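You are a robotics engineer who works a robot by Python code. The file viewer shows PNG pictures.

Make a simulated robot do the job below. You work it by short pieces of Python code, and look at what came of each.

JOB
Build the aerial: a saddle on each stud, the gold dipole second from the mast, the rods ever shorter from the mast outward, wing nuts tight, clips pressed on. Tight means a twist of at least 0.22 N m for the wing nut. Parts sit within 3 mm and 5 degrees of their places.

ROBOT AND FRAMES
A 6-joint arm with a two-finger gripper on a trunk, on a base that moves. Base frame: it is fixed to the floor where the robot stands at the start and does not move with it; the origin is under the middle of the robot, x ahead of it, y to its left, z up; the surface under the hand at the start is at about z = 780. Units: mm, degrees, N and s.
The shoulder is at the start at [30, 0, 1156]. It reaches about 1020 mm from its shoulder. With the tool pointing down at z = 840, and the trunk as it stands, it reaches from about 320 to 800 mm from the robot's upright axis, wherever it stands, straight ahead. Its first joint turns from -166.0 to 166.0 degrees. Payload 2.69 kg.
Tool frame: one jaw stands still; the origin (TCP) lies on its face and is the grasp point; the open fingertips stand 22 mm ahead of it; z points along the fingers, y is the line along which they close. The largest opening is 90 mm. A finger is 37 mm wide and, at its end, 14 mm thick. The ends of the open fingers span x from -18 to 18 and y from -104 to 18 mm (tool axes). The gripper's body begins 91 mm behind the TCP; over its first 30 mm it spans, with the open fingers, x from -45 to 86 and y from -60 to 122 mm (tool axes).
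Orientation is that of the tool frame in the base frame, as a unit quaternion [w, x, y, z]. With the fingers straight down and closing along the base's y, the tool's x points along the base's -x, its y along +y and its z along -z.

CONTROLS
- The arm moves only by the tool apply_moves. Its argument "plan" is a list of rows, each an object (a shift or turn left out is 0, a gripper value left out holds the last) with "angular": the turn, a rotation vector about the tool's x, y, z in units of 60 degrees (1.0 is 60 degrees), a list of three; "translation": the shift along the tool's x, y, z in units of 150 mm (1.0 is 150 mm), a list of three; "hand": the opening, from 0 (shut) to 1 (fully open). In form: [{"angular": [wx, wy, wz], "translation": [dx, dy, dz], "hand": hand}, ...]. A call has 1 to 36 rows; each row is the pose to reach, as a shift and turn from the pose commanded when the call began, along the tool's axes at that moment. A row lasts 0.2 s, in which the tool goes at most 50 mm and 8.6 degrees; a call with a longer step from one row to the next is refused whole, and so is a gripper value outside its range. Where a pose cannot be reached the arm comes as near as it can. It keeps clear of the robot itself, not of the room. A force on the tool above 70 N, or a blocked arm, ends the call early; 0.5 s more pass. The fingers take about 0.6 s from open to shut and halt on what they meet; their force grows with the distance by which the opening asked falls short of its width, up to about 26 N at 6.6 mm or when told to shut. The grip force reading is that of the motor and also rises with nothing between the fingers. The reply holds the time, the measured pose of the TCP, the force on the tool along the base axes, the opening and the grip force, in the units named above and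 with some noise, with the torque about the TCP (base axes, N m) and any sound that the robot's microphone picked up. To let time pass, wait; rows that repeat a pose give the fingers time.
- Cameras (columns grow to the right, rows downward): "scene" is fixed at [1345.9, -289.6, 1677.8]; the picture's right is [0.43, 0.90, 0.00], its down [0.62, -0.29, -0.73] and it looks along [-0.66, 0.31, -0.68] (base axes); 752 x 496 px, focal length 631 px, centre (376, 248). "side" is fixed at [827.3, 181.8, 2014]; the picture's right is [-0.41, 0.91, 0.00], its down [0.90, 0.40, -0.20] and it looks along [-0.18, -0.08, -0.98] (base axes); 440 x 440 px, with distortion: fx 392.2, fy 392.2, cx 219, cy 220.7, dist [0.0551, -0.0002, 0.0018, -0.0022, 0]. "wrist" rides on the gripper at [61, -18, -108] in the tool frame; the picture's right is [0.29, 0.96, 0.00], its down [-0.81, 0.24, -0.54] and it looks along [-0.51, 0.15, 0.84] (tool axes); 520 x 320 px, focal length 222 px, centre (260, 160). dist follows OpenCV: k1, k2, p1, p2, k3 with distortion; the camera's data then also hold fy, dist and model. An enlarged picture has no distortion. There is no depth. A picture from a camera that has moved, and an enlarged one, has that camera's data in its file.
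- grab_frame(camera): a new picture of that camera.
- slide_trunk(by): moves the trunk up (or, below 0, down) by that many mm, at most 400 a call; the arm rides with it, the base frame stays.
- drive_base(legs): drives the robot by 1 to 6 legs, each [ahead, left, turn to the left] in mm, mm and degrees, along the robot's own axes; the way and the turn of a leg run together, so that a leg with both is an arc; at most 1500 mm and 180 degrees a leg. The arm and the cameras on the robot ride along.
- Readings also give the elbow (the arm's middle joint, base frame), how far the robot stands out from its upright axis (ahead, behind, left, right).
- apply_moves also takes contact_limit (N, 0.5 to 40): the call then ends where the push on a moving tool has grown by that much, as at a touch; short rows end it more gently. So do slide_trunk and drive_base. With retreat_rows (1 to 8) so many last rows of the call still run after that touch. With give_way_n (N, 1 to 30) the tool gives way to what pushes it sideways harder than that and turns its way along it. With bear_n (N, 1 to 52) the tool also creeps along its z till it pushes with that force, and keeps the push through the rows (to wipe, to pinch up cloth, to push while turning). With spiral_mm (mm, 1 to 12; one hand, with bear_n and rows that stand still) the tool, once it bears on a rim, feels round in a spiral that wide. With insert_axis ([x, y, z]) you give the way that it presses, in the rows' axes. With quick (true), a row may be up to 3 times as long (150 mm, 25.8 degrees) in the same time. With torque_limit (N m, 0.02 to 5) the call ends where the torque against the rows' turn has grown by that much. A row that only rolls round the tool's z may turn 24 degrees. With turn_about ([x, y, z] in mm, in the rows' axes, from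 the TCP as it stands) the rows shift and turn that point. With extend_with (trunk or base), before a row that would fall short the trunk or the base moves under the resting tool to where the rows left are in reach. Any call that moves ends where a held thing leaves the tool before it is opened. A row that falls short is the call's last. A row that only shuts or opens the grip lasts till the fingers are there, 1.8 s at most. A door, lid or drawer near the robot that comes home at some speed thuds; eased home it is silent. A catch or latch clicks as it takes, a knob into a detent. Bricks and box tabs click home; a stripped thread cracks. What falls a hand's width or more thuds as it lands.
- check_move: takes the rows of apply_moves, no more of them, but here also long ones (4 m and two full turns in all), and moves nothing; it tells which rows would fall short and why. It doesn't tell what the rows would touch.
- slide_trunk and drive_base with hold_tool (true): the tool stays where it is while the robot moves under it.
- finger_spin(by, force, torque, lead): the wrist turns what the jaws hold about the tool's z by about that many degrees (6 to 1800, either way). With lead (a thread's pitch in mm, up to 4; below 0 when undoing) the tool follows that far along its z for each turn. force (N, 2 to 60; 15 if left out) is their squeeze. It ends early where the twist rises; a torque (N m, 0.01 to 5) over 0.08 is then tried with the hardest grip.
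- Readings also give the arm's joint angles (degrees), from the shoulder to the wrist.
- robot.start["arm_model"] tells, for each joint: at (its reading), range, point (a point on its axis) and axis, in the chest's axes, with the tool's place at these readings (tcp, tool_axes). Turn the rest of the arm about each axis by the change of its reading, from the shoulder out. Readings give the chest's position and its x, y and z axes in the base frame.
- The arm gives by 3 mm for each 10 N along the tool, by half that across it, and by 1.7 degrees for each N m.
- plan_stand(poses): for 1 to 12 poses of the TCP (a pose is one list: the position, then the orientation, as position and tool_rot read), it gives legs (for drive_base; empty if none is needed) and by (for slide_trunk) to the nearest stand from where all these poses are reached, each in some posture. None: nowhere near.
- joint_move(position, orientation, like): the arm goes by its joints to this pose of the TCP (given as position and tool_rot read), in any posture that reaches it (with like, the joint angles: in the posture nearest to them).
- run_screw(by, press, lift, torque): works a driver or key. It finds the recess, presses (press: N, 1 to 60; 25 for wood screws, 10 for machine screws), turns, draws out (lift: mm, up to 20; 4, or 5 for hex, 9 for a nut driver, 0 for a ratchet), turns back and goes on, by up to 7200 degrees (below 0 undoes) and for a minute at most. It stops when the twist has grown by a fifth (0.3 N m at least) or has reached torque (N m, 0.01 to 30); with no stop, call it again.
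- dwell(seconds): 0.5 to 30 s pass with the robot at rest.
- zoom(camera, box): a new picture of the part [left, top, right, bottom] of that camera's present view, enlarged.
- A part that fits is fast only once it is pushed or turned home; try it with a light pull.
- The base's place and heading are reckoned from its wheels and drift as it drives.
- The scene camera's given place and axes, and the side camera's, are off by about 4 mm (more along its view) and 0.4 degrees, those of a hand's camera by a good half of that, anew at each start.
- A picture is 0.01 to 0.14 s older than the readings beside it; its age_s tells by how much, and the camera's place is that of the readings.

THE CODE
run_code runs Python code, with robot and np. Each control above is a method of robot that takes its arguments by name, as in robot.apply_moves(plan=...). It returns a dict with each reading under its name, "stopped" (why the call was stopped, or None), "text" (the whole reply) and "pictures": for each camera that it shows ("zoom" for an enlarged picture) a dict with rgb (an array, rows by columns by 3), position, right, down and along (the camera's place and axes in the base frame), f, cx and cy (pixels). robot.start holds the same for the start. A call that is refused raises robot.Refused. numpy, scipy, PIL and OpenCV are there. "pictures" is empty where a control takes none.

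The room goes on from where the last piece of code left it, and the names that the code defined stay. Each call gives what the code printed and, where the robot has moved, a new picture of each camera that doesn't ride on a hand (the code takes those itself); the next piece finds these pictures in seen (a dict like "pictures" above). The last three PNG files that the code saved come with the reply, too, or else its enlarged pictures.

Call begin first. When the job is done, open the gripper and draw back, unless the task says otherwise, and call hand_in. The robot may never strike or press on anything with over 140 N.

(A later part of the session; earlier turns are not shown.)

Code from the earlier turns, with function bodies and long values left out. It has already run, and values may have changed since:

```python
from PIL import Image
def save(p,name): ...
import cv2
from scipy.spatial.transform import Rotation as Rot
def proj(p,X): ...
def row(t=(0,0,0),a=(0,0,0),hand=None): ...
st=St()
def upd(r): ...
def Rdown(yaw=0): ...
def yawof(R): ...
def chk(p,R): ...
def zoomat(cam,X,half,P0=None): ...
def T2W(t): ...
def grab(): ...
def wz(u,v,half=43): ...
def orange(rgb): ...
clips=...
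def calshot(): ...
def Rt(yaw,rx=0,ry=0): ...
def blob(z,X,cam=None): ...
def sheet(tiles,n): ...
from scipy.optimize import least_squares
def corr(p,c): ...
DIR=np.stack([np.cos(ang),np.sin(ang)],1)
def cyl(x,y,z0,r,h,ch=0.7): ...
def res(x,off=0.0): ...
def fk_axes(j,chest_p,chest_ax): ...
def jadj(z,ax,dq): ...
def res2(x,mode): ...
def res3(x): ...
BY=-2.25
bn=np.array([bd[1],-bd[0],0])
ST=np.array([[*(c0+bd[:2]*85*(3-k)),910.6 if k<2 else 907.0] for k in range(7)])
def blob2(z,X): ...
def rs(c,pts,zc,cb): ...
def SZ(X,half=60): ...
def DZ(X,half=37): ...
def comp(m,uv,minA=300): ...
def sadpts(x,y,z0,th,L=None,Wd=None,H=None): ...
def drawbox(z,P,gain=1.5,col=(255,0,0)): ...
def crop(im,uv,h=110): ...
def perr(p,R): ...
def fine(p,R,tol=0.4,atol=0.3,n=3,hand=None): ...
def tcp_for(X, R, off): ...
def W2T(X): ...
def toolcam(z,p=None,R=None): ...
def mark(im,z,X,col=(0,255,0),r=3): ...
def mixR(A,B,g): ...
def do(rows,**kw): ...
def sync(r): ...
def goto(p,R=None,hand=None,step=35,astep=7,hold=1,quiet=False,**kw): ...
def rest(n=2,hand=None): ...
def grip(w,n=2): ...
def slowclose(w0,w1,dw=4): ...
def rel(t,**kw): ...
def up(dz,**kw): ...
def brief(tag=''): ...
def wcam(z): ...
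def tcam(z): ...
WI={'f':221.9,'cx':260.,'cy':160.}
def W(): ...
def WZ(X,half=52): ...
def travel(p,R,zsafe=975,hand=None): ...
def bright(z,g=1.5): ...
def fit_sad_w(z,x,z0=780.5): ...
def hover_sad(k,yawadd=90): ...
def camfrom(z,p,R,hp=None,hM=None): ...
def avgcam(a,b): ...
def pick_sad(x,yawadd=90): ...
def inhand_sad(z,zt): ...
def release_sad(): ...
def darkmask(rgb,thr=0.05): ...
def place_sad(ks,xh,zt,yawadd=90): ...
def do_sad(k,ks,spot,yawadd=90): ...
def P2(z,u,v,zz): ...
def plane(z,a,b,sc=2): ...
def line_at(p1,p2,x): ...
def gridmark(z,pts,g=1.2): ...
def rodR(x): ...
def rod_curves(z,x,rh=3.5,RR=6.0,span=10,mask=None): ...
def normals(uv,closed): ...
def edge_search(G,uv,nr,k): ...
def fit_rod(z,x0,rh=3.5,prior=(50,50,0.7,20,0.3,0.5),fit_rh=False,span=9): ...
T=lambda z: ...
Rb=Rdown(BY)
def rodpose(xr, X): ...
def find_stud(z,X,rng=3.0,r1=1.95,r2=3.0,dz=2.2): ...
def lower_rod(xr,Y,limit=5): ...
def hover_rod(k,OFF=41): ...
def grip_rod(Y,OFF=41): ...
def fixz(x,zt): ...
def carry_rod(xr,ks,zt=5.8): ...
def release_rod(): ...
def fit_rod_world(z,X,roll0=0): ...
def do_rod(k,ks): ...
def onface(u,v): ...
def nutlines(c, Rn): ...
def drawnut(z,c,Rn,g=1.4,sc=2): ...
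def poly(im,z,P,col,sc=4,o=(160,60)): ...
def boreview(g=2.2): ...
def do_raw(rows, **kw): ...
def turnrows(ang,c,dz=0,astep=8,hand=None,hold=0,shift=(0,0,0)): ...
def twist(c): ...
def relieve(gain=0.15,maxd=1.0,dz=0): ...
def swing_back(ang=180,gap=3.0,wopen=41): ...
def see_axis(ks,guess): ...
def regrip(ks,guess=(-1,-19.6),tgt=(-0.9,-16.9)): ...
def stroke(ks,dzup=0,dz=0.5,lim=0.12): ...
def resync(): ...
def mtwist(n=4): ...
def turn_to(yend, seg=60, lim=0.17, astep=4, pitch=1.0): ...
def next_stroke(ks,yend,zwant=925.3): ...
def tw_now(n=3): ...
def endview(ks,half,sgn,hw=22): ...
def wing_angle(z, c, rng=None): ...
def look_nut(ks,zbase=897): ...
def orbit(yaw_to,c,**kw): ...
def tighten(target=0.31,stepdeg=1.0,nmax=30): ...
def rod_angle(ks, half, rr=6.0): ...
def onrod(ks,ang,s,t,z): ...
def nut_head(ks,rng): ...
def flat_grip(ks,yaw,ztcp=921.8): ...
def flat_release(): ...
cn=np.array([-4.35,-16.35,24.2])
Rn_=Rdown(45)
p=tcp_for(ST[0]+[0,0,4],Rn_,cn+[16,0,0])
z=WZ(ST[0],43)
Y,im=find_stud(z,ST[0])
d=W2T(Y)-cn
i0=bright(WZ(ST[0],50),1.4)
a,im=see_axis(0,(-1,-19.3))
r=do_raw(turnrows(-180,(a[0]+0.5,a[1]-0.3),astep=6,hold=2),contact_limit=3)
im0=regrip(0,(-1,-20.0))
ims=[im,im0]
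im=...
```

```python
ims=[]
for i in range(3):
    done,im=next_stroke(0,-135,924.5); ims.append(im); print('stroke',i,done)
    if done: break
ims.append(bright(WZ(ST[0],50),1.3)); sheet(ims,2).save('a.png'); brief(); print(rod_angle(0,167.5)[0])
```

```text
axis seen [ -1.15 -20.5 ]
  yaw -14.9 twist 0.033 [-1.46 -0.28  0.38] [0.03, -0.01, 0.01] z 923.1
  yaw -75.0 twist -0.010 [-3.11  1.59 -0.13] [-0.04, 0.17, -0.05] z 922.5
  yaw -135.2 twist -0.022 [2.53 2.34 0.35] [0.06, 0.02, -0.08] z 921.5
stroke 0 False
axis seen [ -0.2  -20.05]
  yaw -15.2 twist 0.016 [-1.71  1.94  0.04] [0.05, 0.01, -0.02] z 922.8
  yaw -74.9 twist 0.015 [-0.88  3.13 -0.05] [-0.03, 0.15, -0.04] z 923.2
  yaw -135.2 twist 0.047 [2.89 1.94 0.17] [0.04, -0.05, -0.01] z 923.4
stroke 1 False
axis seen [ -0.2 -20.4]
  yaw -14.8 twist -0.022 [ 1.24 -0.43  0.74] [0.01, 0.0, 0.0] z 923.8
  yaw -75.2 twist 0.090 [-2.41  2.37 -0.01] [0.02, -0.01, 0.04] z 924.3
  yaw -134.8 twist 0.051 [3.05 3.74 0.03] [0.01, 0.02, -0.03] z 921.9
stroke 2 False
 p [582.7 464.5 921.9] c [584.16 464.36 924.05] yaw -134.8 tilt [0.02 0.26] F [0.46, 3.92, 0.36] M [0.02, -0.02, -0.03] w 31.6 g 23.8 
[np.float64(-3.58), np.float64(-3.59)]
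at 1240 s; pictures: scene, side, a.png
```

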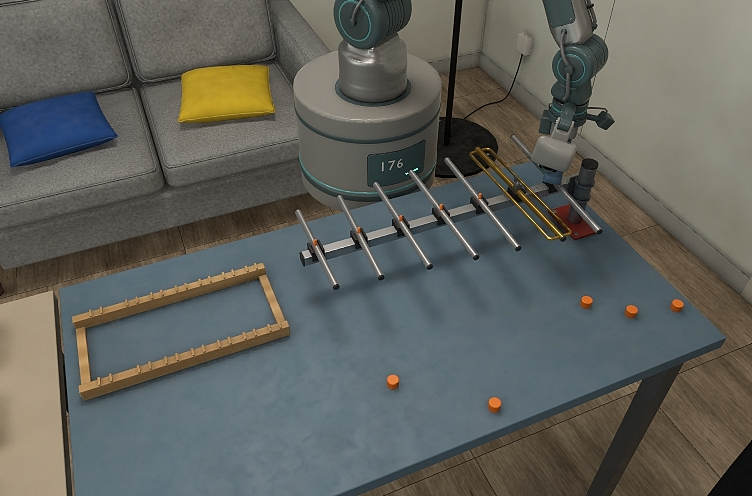

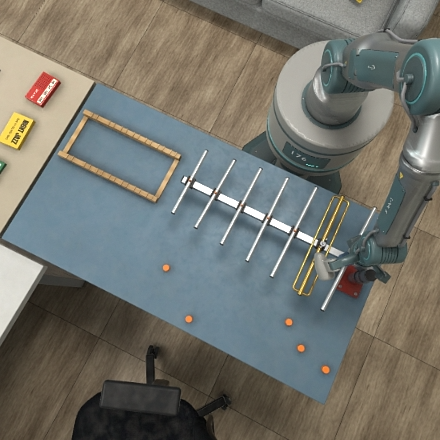

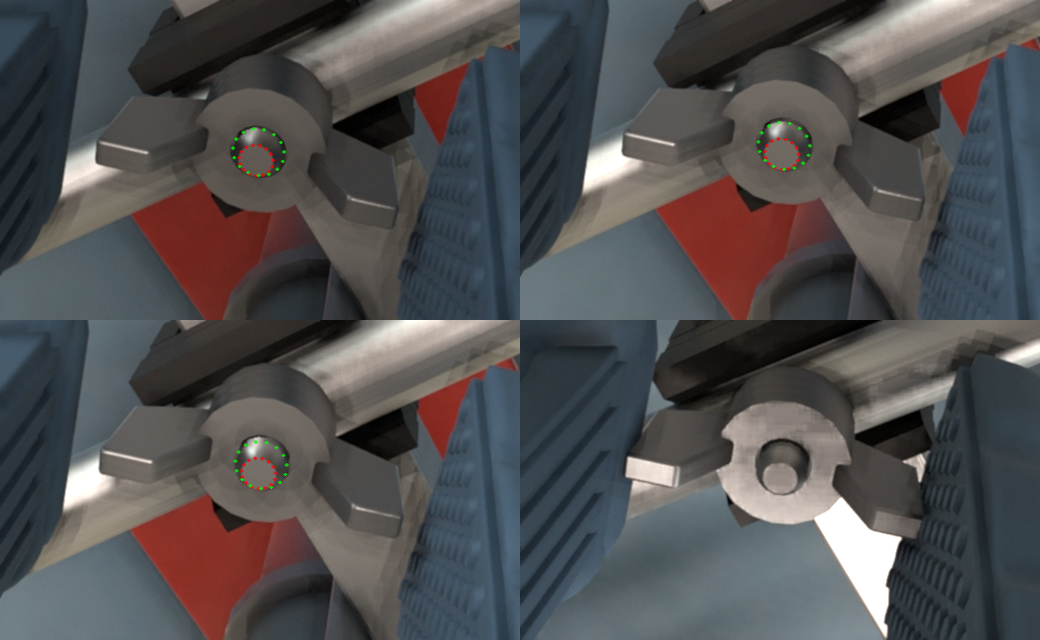

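```python
do_raw([row(hand=41/90)]*2); do_raw([row([0,3,0])]*3)
c,th,im=look_nut(0); print(c,th); a=W2T(c)[:2]; print(a)
def to_flat(ks,yaw,a):
    orbit(yaw,(a[0]+0.5,a[1]-0.3))
    a,_=see_axis(ks,a); print('axis',a)
    zc=(st.cp[2]+st.mp[2])/2
    r=do_raw([row([(a[0]+0.3)*s,(a[1]+8.7)*s,(zc-921.8)*s]) for s in (0.25,0.5,0.75,1,1,1)],contact_limit=4); brief('centred')
    assert not r['stopped']
    slowclose(41,7,dw=4); brief('closed')
to_flat(0,th-15-180,a)
ca_=np.array([0.0,-8.8])
n=int((yawof(st.cR)+137)//6); h=tighten(0.3,6,n)
sheet([cv2.resize(im,(520,320)),bright(WZ(ST[0],55),1.3)],2).save('a.png'); print(rod_angle(0,167.5)[0])
```

```text
[572.18 475.07 897.  ] 137.0
[  0.12 -19.28]
axis [ -0.03 -20.53]
centred p [578.3 479.5 921.3] c [579.63 480.34 922.32] yaw -58.2 tilt [ 0.3  -0.17] F [-0.11, 0.02, 0.09] M [-0.01, -0.02, 0.0] w 41.1 g 0.1 
closed p [577.4 479.4 921.3] c [579.63 480.34 922.32] yaw -57.7 tilt [ 0.25 -0.27] F [-0.66, -1.26, -0.02] M [0.01, -0.09, 0.12] w 9.5 g 13.8 
  yaw -63.3 twist 0.116 Ft [-2.73 -3.51  0.05] M [0.01, -0.1, 0.14] w 9.5 g 13.5 []
  yaw -69.7 twist 0.134 Ft [-0.69 -2.5   0.26] M [-0.02, -0.12, 0.14] w 9.5 g 13.6 []
  yaw -75.7 twist 0.137 Ft [-2.59 -3.92 -0.07] M [-0.04, -0.11, 0.16] w 9.5 g 14.2 []
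  yaw -81.8 twist 0.142 Ft [-0.86 -2.32 -0.12] M [-0.02, -0.13, 0.15] w 9.5 g 12.9 []
  yaw -87.7 twist 0.148 Ft [-1.36 -2.89  0.06] M [-0.08, -0.11, 0.16] w 9.8 g 14.8 []
  yaw -93.6 twist 0.150 Ft [-0.01 -4.95  0.17] M [-0.05, -0.11, 0.15] w 10.2 g 14.0 []
  yaw -99.8 twist 0.175 Ft [-2.8  -6.14 -1.19] M [-0.03, -0.02, 0.2] w 10.7 g 14.6 []
  yaw -105.5 twist 0.174 Ft [-2.98 -5.46 -0.26] M [-0.08, -0.06, 0.2] w 10.7 g 14.7 []
  yaw -111.3 twist 0.176 Ft [-1.61 -5.41 -1.45] M [-0.09, -0.04, 0.19] w 11.3 g 15.4 []
  yaw -117.5 twist 0.187 Ft [-3.77 -5.09 -0.55] M [-0.08, -0.05, 0.22] w 11.6 g 17.2 []
  yaw -123.5 twist 0.186 Ft [-3.83 -4.68 -0.14] M [-0.14, -0.03, 0.22] w 11.9 g 17.4 []
  yaw -129.4 twist 0.185 Ft [-5.12 -4.13 -1.81] M [-0.11, -0.06, 0.23] w 11.9 g 17.2 []
  yaw -135.7 twist 0.202 Ft [-4.89 -3.95 -1.53] M [-0.15, -0.01, 0.21] w 11.9 g 18.1 []
[np.float64(-6.56), np.float64(-6.24)]
at 1270 s; pictures: scene, side, a.png
```

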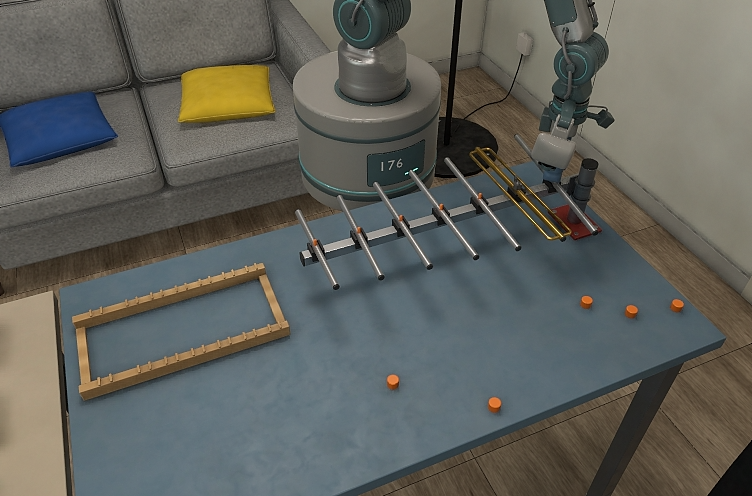

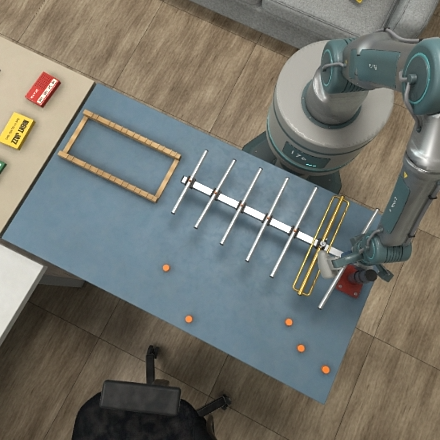

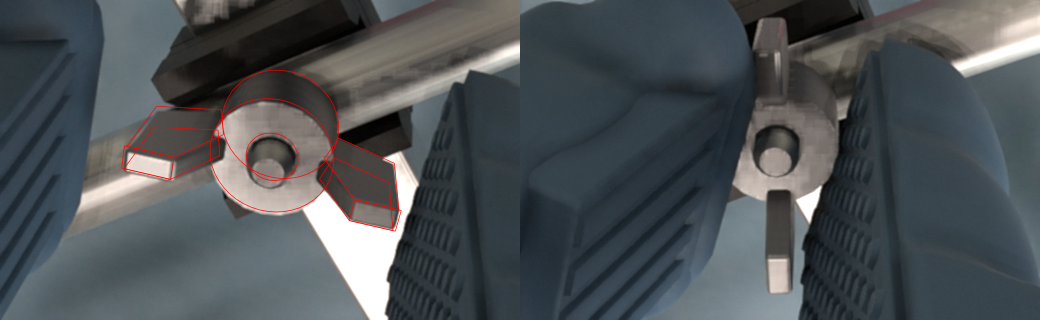

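```python
do_raw([row(hand=w/90) for w in (14,20,30,41,41)]); r=do_raw([row([0,s*10.8,0]) for s in (0.3,0.6,1,1,1)],contact_limit=4); assert not r['stopped']
c,th,im=look_nut(0); print(c,th); a=W2T(c)[:2]; print(a)
to_flat(0,th-16,a)
h=tighten(0.36,3,26)
sheet([cv2.resize(im,(520,320)),bright(WZ(ST[0],55),1.3)],2).save('a.png'); print(rod_angle(0,167.5)[0])
```

```text
[571.43 475.32 897.  ] 61.5
[ -0.9  -20.02]
axis [ -0.4  -20.82]
centred p [565.5 480.9 922.6] c [565.32 481.44 921.71] yaw 45.5 tilt [ 0.13 -0.32] F [-0.21, 0.24, -0.32] M [-0.01, 0.01, 0.0] w 41.0 g 0.0 
closed p [566.2 480.8 921.5] c [565.32 481.44 921.71] yaw 45.9 tilt [ 0.15 -0.06] F [1.42, -1.15, 0.08] M [0.07, 0.04, 0.17] w 10.9 g 15.4 
  yaw 43.1 twist 0.166 Ft [-1.58 -6.27 -0.39] M [0.09, 0.05, 0.18] w 10.9 g 16.1 []
  yaw 39.9 twist 0.217 Ft [-1.46 -6.22 -0.27] M [0.08, 0.07, 0.23] w 11.7 g 16.7 []
  yaw 37.2 twist 0.204 Ft [-1.77 -6.19 -0.4 ] M [0.12, 0.06, 0.22] w 11.8 g 17.4 []
  yaw 34.0 twist 0.217 Ft [-2.62 -6.05 -0.76] M [0.12, 0.03, 0.24] w 11.8 g 18.0 []
  yaw 31.0 twist 0.203 Ft [-3.07 -6.45 -0.23] M [0.14, 0.01, 0.23] w 12.5 g 18.6 []
  yaw 28.1 twist 0.230 Ft [-3.37 -6.11 -0.37] M [0.08, 0.02, 0.26] w 12.5 g 19.1 []
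  yaw 25.2 twist 0.249 Ft [-3.51 -4.78 -2.56] M [0.12, 0.02, 0.28] w 12.5 g 19.4 []
  yaw 22.1 twist 0.268 Ft [-3.69 -5.26 -2.77] M [0.09, 0.08, 0.3] w 12.5 g 19.7 []
  yaw 19.2 twist 0.277 Ft [-3.71 -5.69 -2.61] M [0.12, 0.02, 0.31] w 12.5 g 18.9 []
  yaw 16.3 twist 0.245 Ft [-6.32 -7.49 -2.4 ] M [0.06, -0.03, 0.3] w 12.9 g 19.1 []
  yaw 13.2 twist 0.280 Ft [-5.73 -6.59 -2.79] M [0.06, -0.02, 0.33] w 12.9 g 19.8 []
  yaw 10.3 twist 0.282 Ft [-5.51 -5.96  0.01] M [0.04, -0.03, 0.33] w 12.9 g 19.9 []
  yaw 7.2 twist 0.264 Ft [-5.18 -5.09 -2.57] M [0.06, -0.11, 0.31] w 12.9 g 20.0 []
  yaw 4.1 twist 0.257 Ft [-6.06 -5.19 -2.43] M [0.07, 0.03, 0.31] w 12.9 g 19.4 []
  yaw 1.1 twist 0.264 Ft [-4.34 -3.63 -2.78] M [0.1, -0.04, 0.28] w 12.3 g 19.2 []
  yaw -2.1 twist 0.252 Ft [-8.6  -5.14 -0.11] M [0.07, -0.12, 0.28] w 12.4 g 19.1 []
  yaw -4.5 twist 0.250 Ft [-7.94 -4.99 -0.04] M [0.15, -0.1, 0.32] w 12.8 g 19.7 []
  yaw -7.7 twist 0.285 Ft [-5.06 -5.36  0.07] M [0.05, -0.01, 0.33] w 12.8 g 19.6 []
  yaw -10.7 twist 0.259 Ft [-5.1  -5.56 -0.44] M [0.07, -0.09, 0.27] w 12.6 g 19.1 []
  yaw -13.7 twist 0.349 Ft [-8.27 -6.64 -0.39] M [0.14, -0.13, 0.36] w 12.0 g 25.9 []
  yaw -16.9 twist 0.272 Ft [-9.28 -5.88  0.3 ] M [0.09, -0.15, 0.33] w 12.0 g 26.5 []
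  yaw -19.8 twist 0.288 Ft [-8.16 -5.64 -2.06] M [0.13, -0.18, 0.32] w 12.0 g 26.6 []
  yaw -22.8 twist 0.289 Ft [-5.76 -3.87  0.06] M [0.04, -0.06, 0.34] w 13.0 g 17.8 []
  yaw -25.7 twist 0.365 Ft [-8.63 -7.05 -0.08] M [0.06, -0.16, 0.43] w 12.0 g 25.6 []
[np.float64(-7.34), np.float64(-6.88)]
at 1318 s; pictures: scene, side, a.png
```

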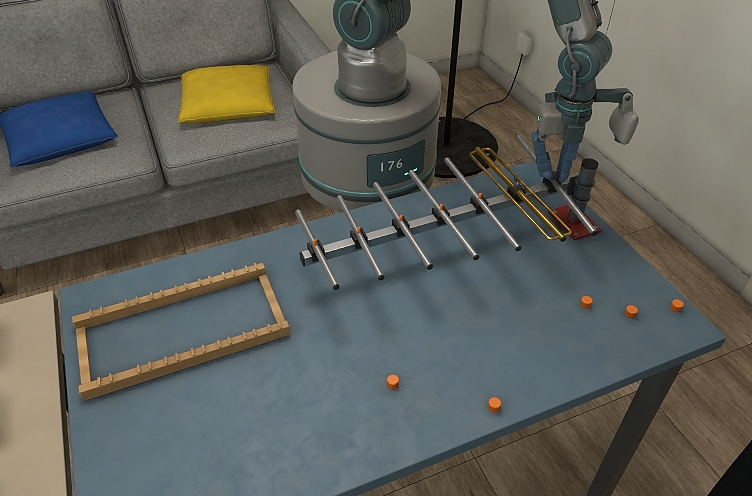

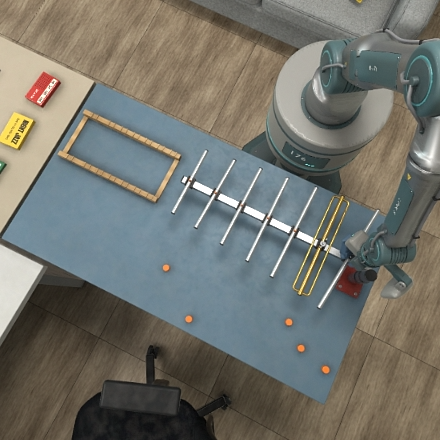

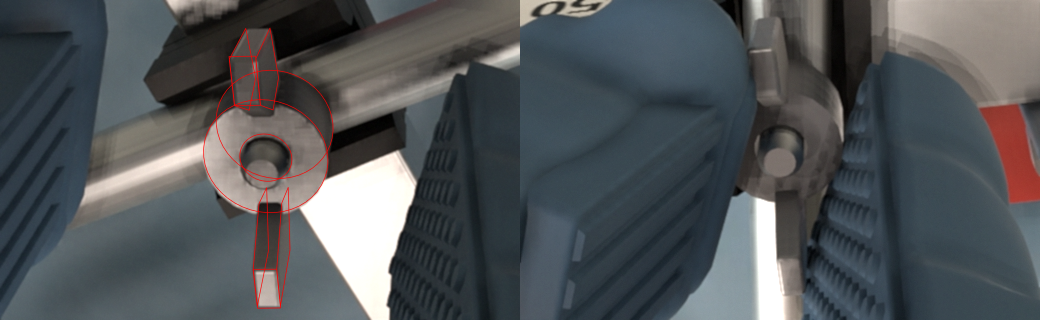

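```python
h=tighten(0.43,1.5,14)
do_raw(turnrows(-0.7,ca_,astep=1,hold=1))
flat_release(); goto([600,400,985],Rdown(-10),hold=2)
print(rod_angle(0,167.5)[0]); h0,im=nut_head(0,(0,180)); print(h0); Image.fromarray(im).save('a.png')
```

```text
yaw -27.0 twist 0.325 Ft [-9.67 -6.11  0.06] M [0.06, -0.13, 0.41] w 12.0 g 26.0 []
  yaw -28.6 twist 0.324 Ft [-9.81 -6.56 -0.06] M [0.09, -0.13, 0.41] w 12.0 g 26.2 []
  yaw -29.9 twist 0.315 Ft [-9.63 -6.05  0.03] M [0.08, -0.11, 0.4] w 12.0 g 26.0 []
  yaw -31.8 twist 0.327 Ft [-10.52  -5.58   0.17] M [0.03, -0.13, 0.42] w 12.0 g 26.1 []
  yaw -33.1 twist 0.355 Ft [-9.64 -5.86 -1.95] M [0.07, -0.11, 0.44] w 12.0 g 25.9 []
  yaw -34.8 twist 0.353 Ft [-9.93 -5.6  -2.49] M [0.04, -0.12, 0.44] w 12.0 g 25.6 []
  yaw -35.7 twist 0.468 Ft [-9.82 -5.55 -2.63] M [0.08, -0.04, 0.56] w 12.0 g 26.0 []
[np.float64(-6.03), np.float64(2.58)]
166.0
at 1333 s; pictures: scene, side, a.png
```

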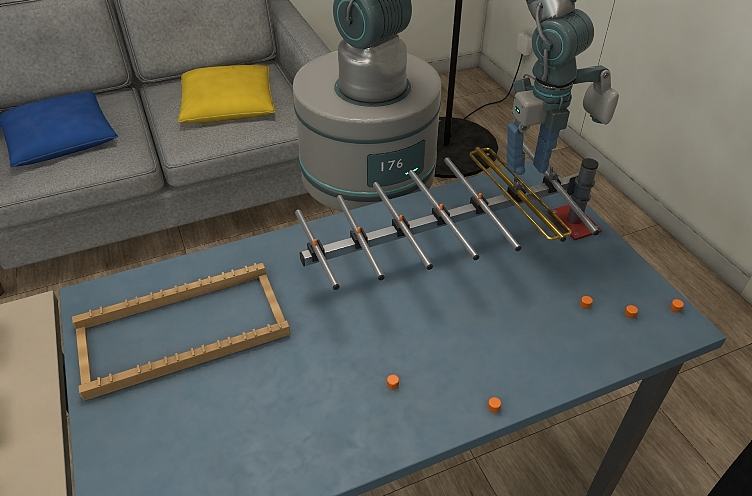

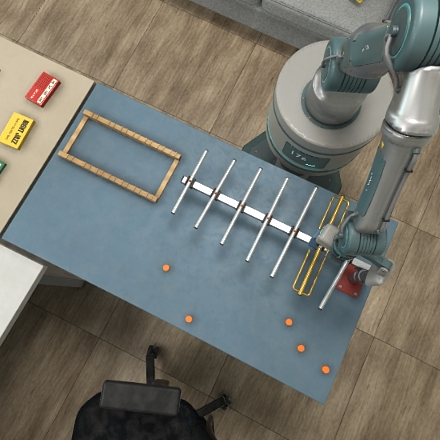

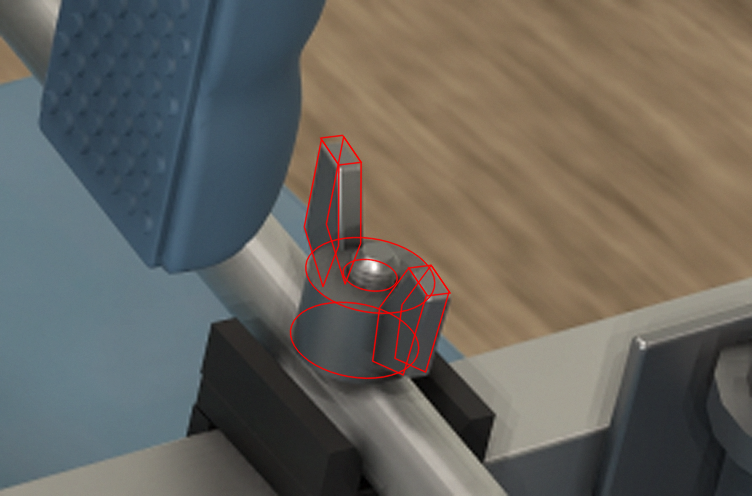

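```python
Rp=Rdown(BY-6); p=onrod(0,-6,-88,6+4,906)
travel(p+[0,0,35],Rp,hand=24/90,zsafe=985)
r=goto(p,Rp,step=4,hold=3,contact_limit=3); brief(); assert not r['stopped']
for ang,t in [(-6,6.5),(-4.7,6),(-3.4,6),(-2.1,6),(-0.8,6),(0.2,6),(1.0,6),(1.7,6)]:
    goto(onrod(0,ang,-88,t,906),Rdown(BY+ang),step=1,hold=3)
    F=np.array(st.r['mean force']); an=rod_angle(0,167.5)[0][0]; h,im=nut_head(0,(150,185)); print(ang,F,an,h)
    if np.linalg.norm(F)>9 or h>h0+4 or an>0.9: break
rel([0,4,0],step=2); up(45,step=8,hold=0); print(rod_angle(0,167.5)[0],nut_head(0,(150,185))[0])
Image.fromarray(im).save('a.png')
```

```text
p [484.9 499.8 905.8] c [485.41 498.52 905.98] yaw -8.3 tilt [-0.11  0.12] F [-0.15, 0.28, -0.16] M [0.02, 0.0, 0.04] w 24.1 g 0.1 
-6 [ 0.27  0.13 -0.24] -5.78 166.0
-4.7 [ 0.03 -0.03 -0.02] -4.04 167.0
-3.4 [-0.01  0.3  -0.34] -3.27 167.0
-2.1 [-0.16  0.3   0.62] -2.19 168.5
-0.8 [-0.13  1.09  0.59] -0.3 168.0
0.2 [-0.45  0.36 -0.33] 0.23 168.0
1.0 [-0.57  0.48 -0.56] 1.05 168.5
[np.float64(1.05), np.float64(3.28)] 168.5
at 1349 s; pictures: scene, side, a.png
```

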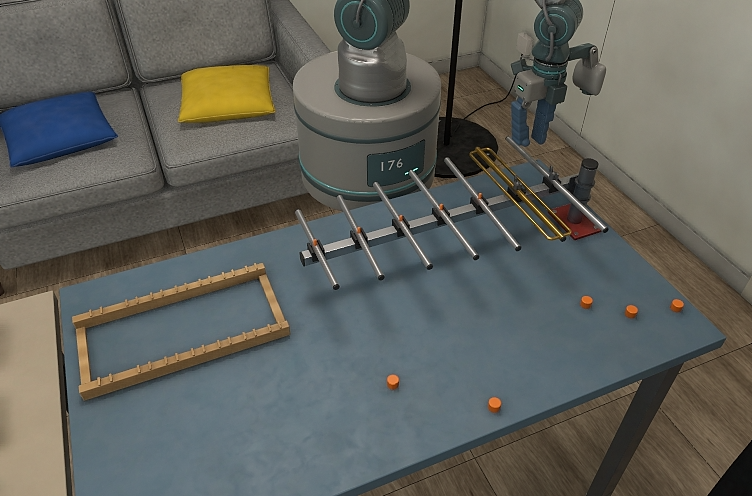

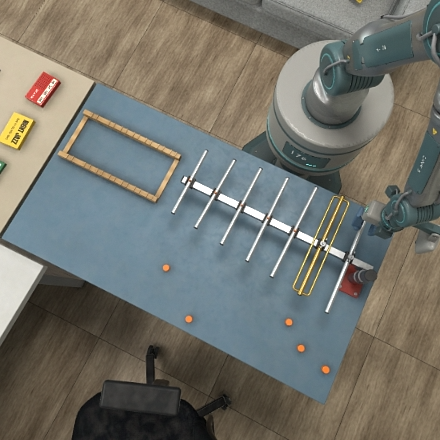

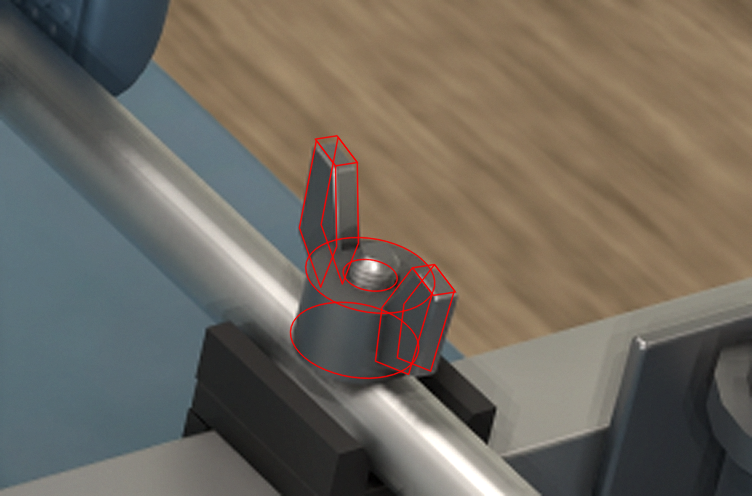

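```python
flat_grip(0,-11.5-17)
ca_=np.array([-0.3,-8.6])
h=tighten(0.42,1,12)
flat_release(); goto([700,300,1000],Rdown(-10),hold=2)
print(rod_angle(0,167.5)[0],nut_head(0,(150,185))[0],rod_angle(1,156)[0],nut_head(1,(150,185))[0])
save(SZ((ST[0]+ST[1])/2-[0,0,15],45),'a.png')
```

```text
around p [575.7 486.4 921.5] c [576.49 486.49 921.76] yaw -28.6 tilt [ 0.28 -0.31] F [-0.2, 0.17, 0.22] M [-0.01, -0.01, 0.01] w 29.8 g 0.1 
axis [ -1.15 -12.05]
closed p [573.7 482.3 920.6] c [575.59 483.06 921.77] yaw -28.0 tilt [0.14 0.08] F [-0.98, -1.43, -0.01] M [0.13, -0.08, 0.21] w 12.6 g 18.6 
  yaw -28.8 twist 0.241 Ft [-0.02 -4.05  0.11] M [0.17, -0.06, 0.24] w 11.8 g 18.9 []
  yaw -29.9 twist 0.217 Ft [-0.42 -3.72  0.02] M [0.11, -0.07, 0.22] w 11.8 g 18.1 []
  yaw -31.0 twist 0.205 Ft [-0.67 -3.87  0.2 ] M [0.11, -0.07, 0.21] w 11.8 g 18.2 []
  yaw -32.0 twist 0.306 Ft [-2.95 -3.85 -0.08] M [0.12, -0.05, 0.33] w 12.4 g 18.2 []
  yaw -32.8 twist 0.258 Ft [-1.66 -6.    0.28] M [0.1, -0.04, 0.27] w 12.4 g 19.3 []
  yaw -33.8 twist 0.302 Ft [-3.44 -4.23 -1.22] M [0.11, -0.07, 0.33] w 13.0 g 19.8 []
  yaw -34.7 twist 0.342 Ft [-3.34 -3.99 -0.95] M [0.11, 0.0, 0.37] w 13.0 g 20.4 []
  yaw -35.2 twist 0.446 Ft [-3.66 -3.75 -0.94] M [0.11, 0.02, 0.47] w 13.0 g 20.3 []
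[np.float64(-0.28), None] 165.0 [np.float64(0.33), None] 167.5
at 1373 s; pictures: scene, side, a.png
```

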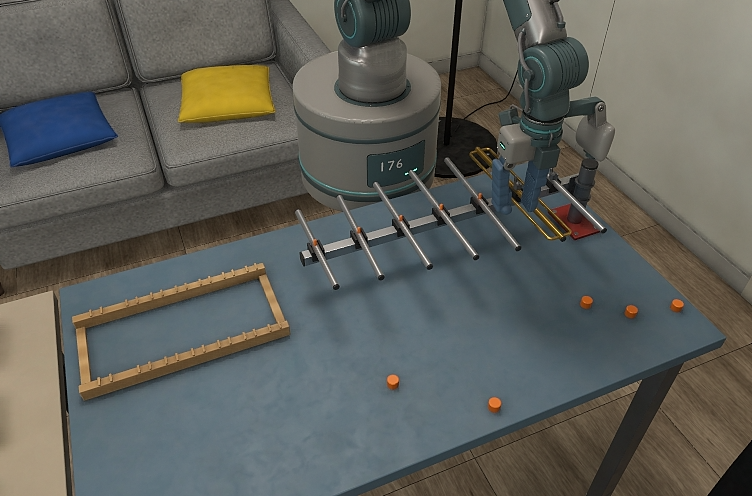

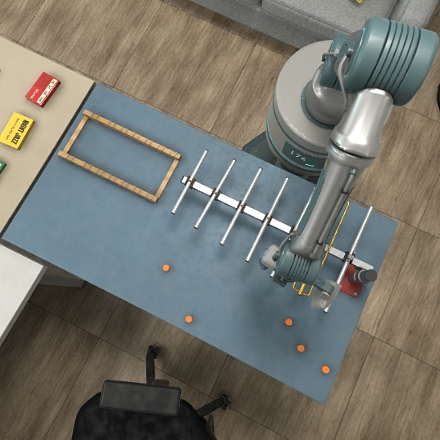

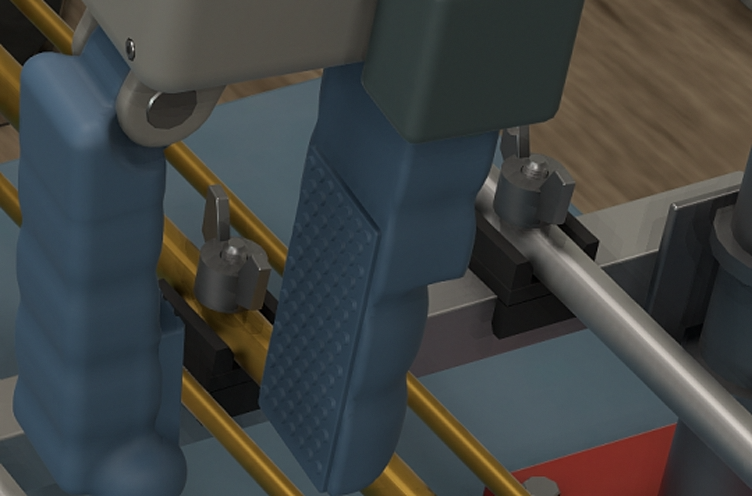

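```python
def clip_contour(z,X):
    m=(orange(z['rgb'])>0.28).astype(np.uint8)
    cs=[c[:,0,:].astype(float) for c in cv2.findContours(m,cv2.RETR_EXTERNAL,cv2.CHAIN_APPROX_NONE)[0] if cv2.contourArea(c)>1500]
    return min(cs,key=lambda c:np.linalg.norm(c.mean(0)-proj(z,X)))
def drawcyl(z,P,g=1.3):
    im=bright(z,g); uv=proj(z,P)
    for i in (0,2): cv2.polylines(im,[np.round(uv[90*i:90*i+90]*16).astype(np.int32)],True,(0,255,0),1,cv2.LINE_AA,4)
    return im
def fit_clip(z,X):
    c=clip_contour(z,X)
    f=lambda x:((proj(z,cyl(x[0],x[1],780.3,10.03,14.4))@DIR.T).max(0)-(c@DIR.T).max(0)-0.5)*np.linalg.norm(X-z['position'])/z['f']
    s=least_squares(f,X[:2],loss='soft_l1',f_scale=0.15); return s.x,np.sqrt(np.mean(s.fun**2)),drawcyl(z,cyl(*s.x,780.3,10.03,14.4))
def pick_clip(k,yaw):
    X=clips[k]; R=Rdown(yaw)
    ph=tcp_for([X[0],X[1],826],R,[0,-16,0]); print(chk(ph-[0,0,24],R)['text'])
    travel(ph,R,hand=36/90,zsafe=985); brief('hover')
    x,e,im0=fit_clip(WZ(X,55),X); print(k,X,x,e); assert np.linalg.norm(x-X[:2])<3.5
    pg=tcp_for([x[0],x[1],808],R,[0,-12,0]); goto(pg+[0,0,14],R,hold=0); r=goto(pg,R,step=4,hold=1,contact_limit=3); assert not r['stopped']
    r=goto(pg-[0,0,9],R,step=0.7,hold=1,contact_limit=2,quiet=True); brief('table')
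    rest(3); brief()
    if st.r['mean force'][2]>0.5: up(0.4)
    rel([0,-1.2,0]); slowclose(36,8,dw=3.5); brief('gripped'); im1=bright(WZ(X,55),1.3)
    up(25,step=4,hold=3); brief('lifted')
    return [im0,im1]
def inhand_clip():
    z=tcam(wz(*proj(tcam(WI),[0,-10,15]),55)); c=clip_contour(z,[0,-10,15])
    def P(x):
        Q=cyl(0,0,0,10.03,14.4); Q[:,2]=-Q[:,2]; return Rot.from_euler('xy',x[3:5],degrees=True).apply(Q)+x[:3]
    pr=np.array([0,-9.7,22.5,0,0]); sg=np.array([20,1.0,0.7,3,3])
    use=np.abs(DIR@np.array([0.96,0.28]))<0.75
    f=lambda x:np.r_[(((proj(z,P(x))@DIR.T).max(0)-(c@DIR.T).max(0)-0.5)*140/z['f'])*np.where(use,1,0.5),(x-pr)/sg*0.1]
    s=least_squares(f,pr,loss='soft_l1',f_scale=0.1); print('in hand',s.x,s.fun[:16]); return s.x,drawcyl(z,P(s.x))
ims=pick_clip('A',0); xc,im=inhand_clip(); sheet(ims+[im],2).save('a.png'); save(SZ(T2W([0,-10,15]),25),'b.png')
```

```text
every row is in reach
hover p [811.2  13.4 824.6] c [810.18  12.88 825.83] yaw -0.0 tilt [0.   0.11] F [0.51, -0.04, -0.61] M [0.02, -0.03, 0.0] w 35.8 g 0.0 
A [810.04  -3.19 788.  ] [808.88  -3.84] 0.10057617215420443
table p [810.    8.  801.5] c [808.86   8.16 801.49] yaw -0.0 tilt [0.   0.23] F [0.5, -1.1, 0.2] M [0.01, -0.03, 0.01] w 35.8 g 0.0 STOP
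 p [810.    8.1 801.6] c [808.86   8.16 801.49] yaw -0.0 tilt [0.   0.23] F [0.0, 0.17, 0.1] M [-0.01, 0.0, -0.05] w 35.8 g 0.0 
gripped p [810.4   7.1 803.2] c [808.86   6.96 801.49] yaw 0.0 tilt [0.11 0.23] F [-0.13, 0.12, 0.37] M [0.03, -0.02, 0.04] w 18.4 g 25.5 
lifted p [809.6   7.9 827.6] c [809.11   7.27 826.86] yaw 0.0 tilt [0.11 0.23] F [0.01, 0.24, 0.37] M [-0.02, -0.02, 0.01] w 18.4 g 25.7 
in hand [-0.9  -9.72 22.26  2.42 -0.8 ] [-0.31  0.03  0.02 -0.01  0.04 -0.05 -0.03 -0.01  0.01  0.37  0.02 -0.01 -0.07 -0.01  0.01  0.14]
at 1388 s; pictures: scene, side, a.png, b.png
```

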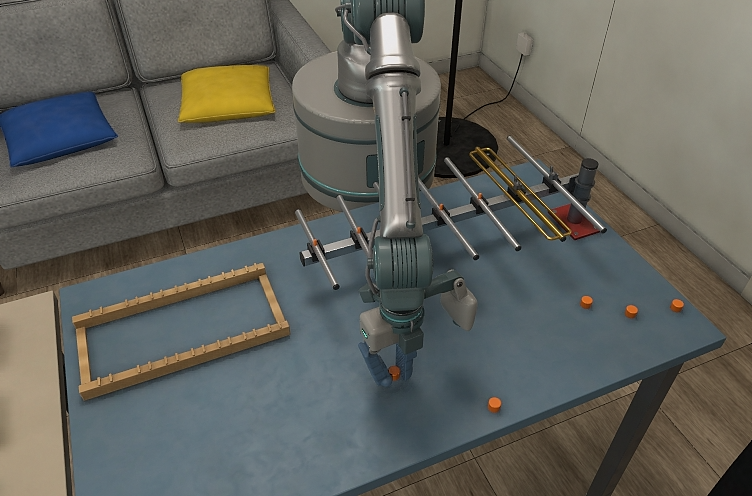

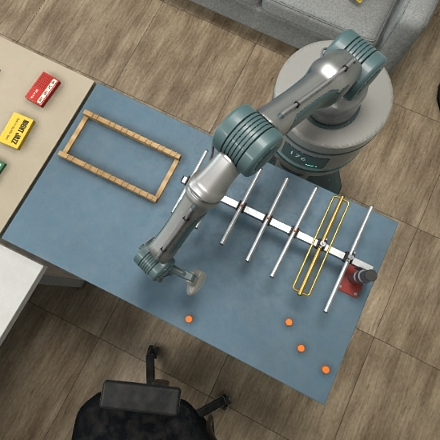

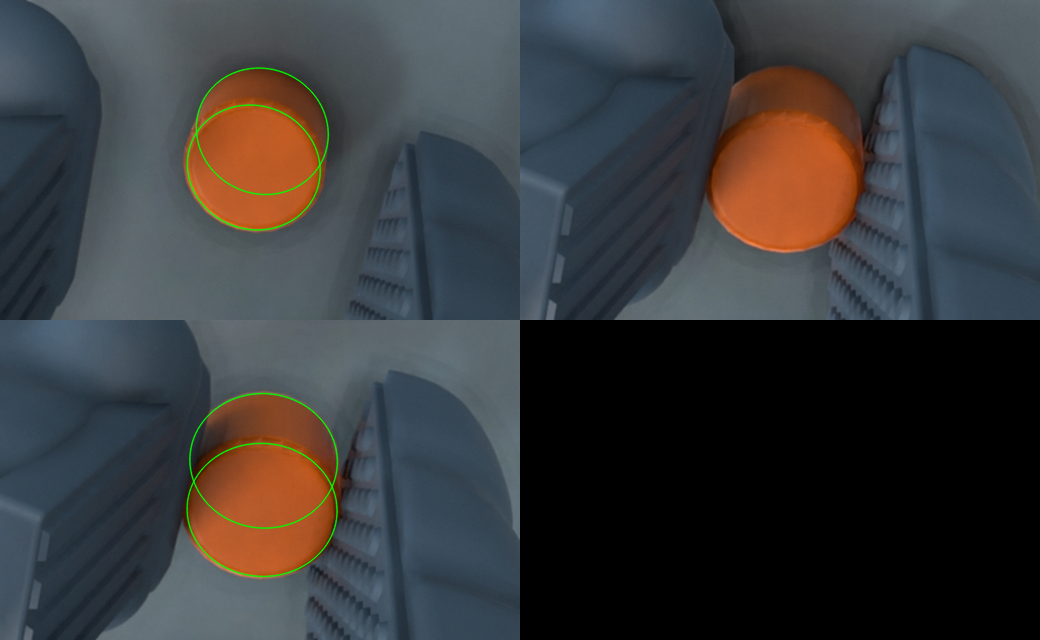

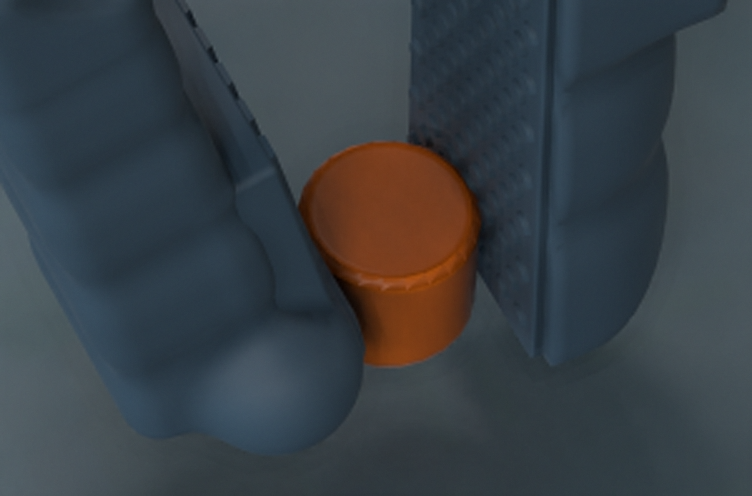

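```python
def clipP(x):
    Q=cyl(0,0,0,10.03,14.4); Q[:,2]=-Q[:,2]; return Rot.from_euler('xy',x[3:5],degrees=True).apply(Q)+x[:3]
zs=toolcam(SZ(T2W([0,-10,15]),25))
ims=[]
for t in (0,3,6):
    x=xc.copy(); x[3]=t; x[1]=-9.6-14.4*np.sin(np.radians(t))*0.9
    c=clip_contour(zs,[0,-10,15]); uv=proj(zs,clipP(x))
    sh=np.array([c[:,0].max()-uv[:,0].max(),c[:,1].min()-uv[:,1].min()]); q=dict(zs); q['cx']+=sh[0]; q['cy']+=sh[1]
    im=bright(q,1.5); h=cv2.convexHull(np.round(proj(q,clipP(x))*16).astype(np.int32)); cv2.polylines(im,[h],True,(0,255,0),1,cv2.LINE_AA,4); ims.append(im[110:400,250:530]); print(t,sh)
sheet(ims,3).resize((1680,580)).save('a.png')
```

```text
0 [4.88 0.32]
3 [ 4.75 -0.87]
6 [ 4.83 -2.23]
at 1388 s; pictures: a.png
```

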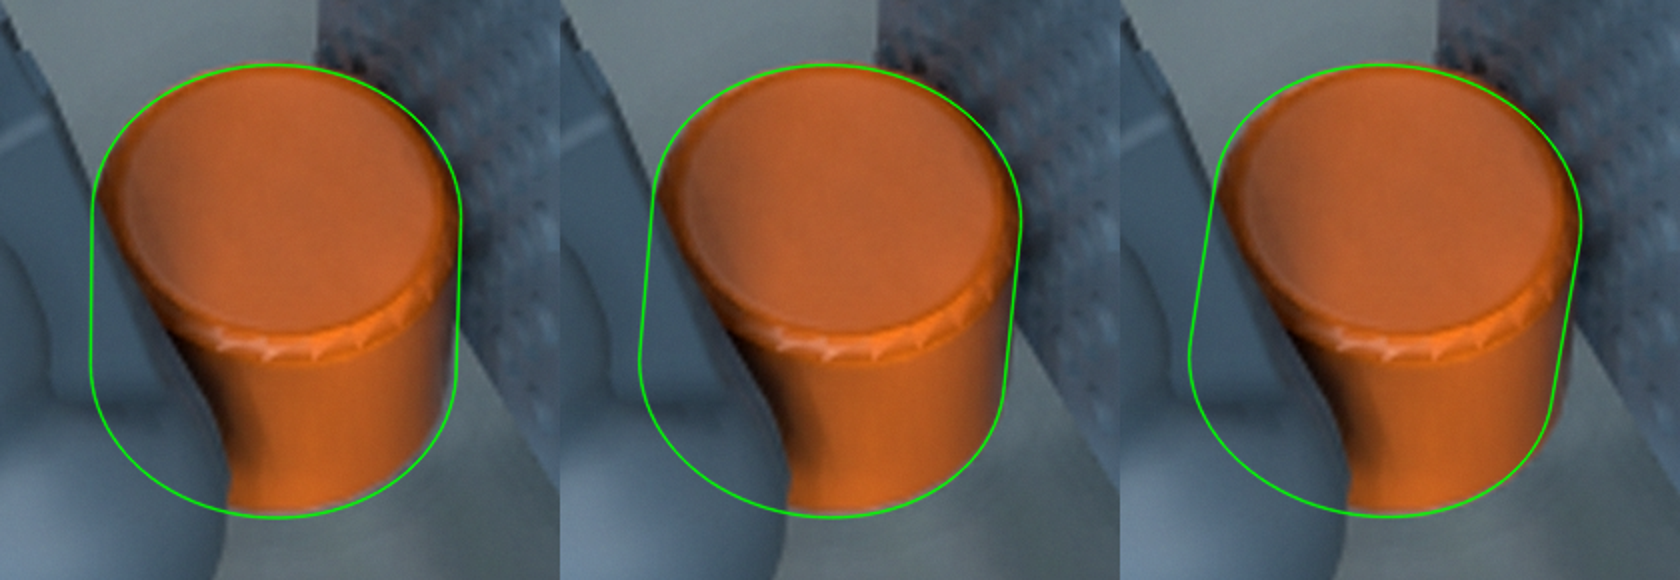

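```python
def clip_over(xc,ks):
    Rc=Rot.from_euler('xy',xc[3:5],degrees=True); R=Rb*Rc.inv()
    p=tcp_for(ST[ks]+[0,0,4]+bn*19,R,xc[:3])
    goto([st.cp[0],st.cp[1],985],st.cR,step=25,hold=0); goto([p[0],p[1],985],R,step=30,hold=0); goto(p,R,step=12,hold=3); brief('aside')
    x2,im0=inhand_clip()
    Y,im1=find_stud(WZ(ST[ks],43),ST[ks]); print('stud',Y-ST[ks]); assert np.linalg.norm(Y-ST[ks])<2.5
    Yc=st.cp+st.cR.apply(W2T(Y))
    goto(tcp_for(Yc+[0,0,2.5],R,(xc[:3]+x2[:3])/2),R,step=5,hold=3); brief('above')
    return [im0,im1]
def vdown(dz,n=4): return do_raw([row(st.cR.inv().apply([0,0,-dz]))]*n)
ims=clip_over(xc,6)
for i in range(16):
    vdown(1.0); brief('d%d base %.1f'%(i,st.cp[2]-xc[2]))
    if st.r['mean force'][2]>6: break
x3,im=inhand_clip(); sheet(ims+[im],2).save('a.png'); save(SZ(ST[6],25),'b.png')
```

```text
aside p [569.5 -26.7 934.3] c [569.79 -25.91 934.6 ] yaw -2.3 tilt [-0.64  2.53] F [0.01, -0.28, 0.05] M [0.02, -0.02, -0.02] w 18.4 g 25.7 
in hand [-1.03 -9.68 22.63  2.04 -0.37] [ 0.03  0.01 -0.01  0.01 -0.   -0.14  0.08  0.01  0.03  0.31 -0.03 -0.07  0.05 -0.04 -0.    0.18]
stud [ 0.1 -0.6  0. ]
above p [551.6 -25.6 933.4] c [551.1  -25.37 933.47] yaw -2.3 tilt [-0.64  2.53] F [0.62, 0.22, -0.02] M [-0.02, 0.03, 0.02] w 18.4 g 25.9 
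d0 base 910.2 p [551.7 -25.2 932.9] c [551.1  -25.37 932.47] yaw -2.3 tilt [-0.64  2.53] F [-0.16, 0.04, 0.21] M [0.02, 0.01, 0.03] w 18.4 g 25.5 
d1 base 909.2 p [550.6 -25.2 931.4] c [551.1  -25.37 931.47] yaw -2.3 tilt [-0.64  2.53] F [-0.21, -0.04, -0.19] M [0.0, -0.01, -0.02] w 18.4 g 26.0 
d2 base 908.2 p [550.7 -25.7 931. ] c [551.1  -25.37 930.47] yaw -2.3 tilt [-0.64  2.53] F [-0.22, 0.08, -0.14] M [0.0, -0.01, -0.02] w 18.4 g 25.7 
d3 base 907.2 p [550.3 -25.4 931.6] c [551.1  -25.37 929.47] yaw -2.3 tilt [-0.64  2.53] F [0.55, -0.18, -0.17] M [-0.01, 0.03, 0.02] w 18.4 g 25.8 
d4 base 906.2 p [551.4 -26.2 929.7] c [551.1  -25.37 928.47] yaw -2.2 tilt [-0.64  2.53] F [1.51, 0.24, 1.22] M [0.02, -0.07, 0.01] w 18.4 g 26.1 
d5 base 905.2 p [551.7 -24.8 928.1] c [551.1  -25.37 927.47] yaw -2.2 tilt [-0.53  2.42] F [2.0, -0.92, 0.64] M [-0.02, -0.04, -0.01] w 18.4 g 25.6 
d6 base 904.2 p [551.7 -24.7 928. ] c [551.1  -25.37 926.47] yaw -2.2 tilt [-0.53  2.42] F [2.18, -1.54, -0.03] M [-0.03, -0.05, -0.02] w 18.4 g 25.2 
d7 base 903.2 p [551.3 -24.7 926. ] c [551.1  -25.37 925.47] yaw -2.2 tilt [-0.64  2.65] F [0.6, -0.16, -0.13] M [-0.03, 0.03, -0.03] w 18.4 g 26.0 
d8 base 902.2 p [551.  -24.9 925.6] c [551.1  -25.37 924.47] yaw -2.1 tilt [-0.53  2.64] F [1.7, -0.27, -0.38] M [0.0, 0.0, 0.02] w 18.4 g 26.5 
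d9 base 901.2 p [551.4 -23.5 924.8] c [551.1  -25.37 923.47] yaw -2.4 tilt [-0.52  2.42] F [1.58, -1.49, 0.4] M [-0.07, -0.06, 0.01] w 18.4 g 25.8 
d10 base 900.2 p [550.2 -27.2 923.2] c [551.1  -25.37 922.47] yaw -2.2 tilt [-0.52  2.53] F [2.41, -0.81, 0.94] M [-0.03, -0.03, 0.04] w 18.4 g 25.9 
d11 base 899.2 p [551.3 -23.8 923. ] c [551.1  -25.37 921.47] yaw -2.2 tilt [-0.52  2.53] F [1.97, -1.69, 0.86] M [-0.09, -0.03, 0.02] w 18.4 g 25.8 
d12 base 898.2 p [551.3 -23.8 922.9] c [551.1  -25.37 920.47] yaw -2.2 tilt [-0.52  2.53] F [1.71, -2.01, 0.22] M [-0.05, 0.01, 0.01] w 18.4 g 25.9 
d13 base 897.2 p [552.2 -24.5 919.3] c [551.1  -25.37 919.47] yaw -2.2 tilt [-0.53  2.3 ] F [2.21, -2.11, 0.12] M [-0.13, -0.06, 0.06] w 18.4 g 25.7  heard: snap
d14 base 896.2 p [552.1 -24.5 919.4] c [551.1  -25.37 918.47] yaw -2.1 tilt [-0.53  2.41] F [1.35, -2.77, 0.54] M [-0.01, -0.07, 0.12] w 18.4 g 26.0 
d15 base 895.2 p [552.1 -24.5 919.4] c [551.1  -25.37 917.47] yaw -2.2 tilt [-0.41  2.41] F [1.04, -2.61, 5.92] M [-0.09, -0.08, 0.02] w 18.4 g 25.4 
in hand [-0.85 -9.61 22.55  1.5   1.19] [ 0.04  0.01  0.01  0.05 -0.07 -0.09  0.08  0.01  0.08  0.4  -0.23 -0.6   0.07  0.11 -0.11  0.02]
at 1410 s; pictures: scene, side, a.png, b.png
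```

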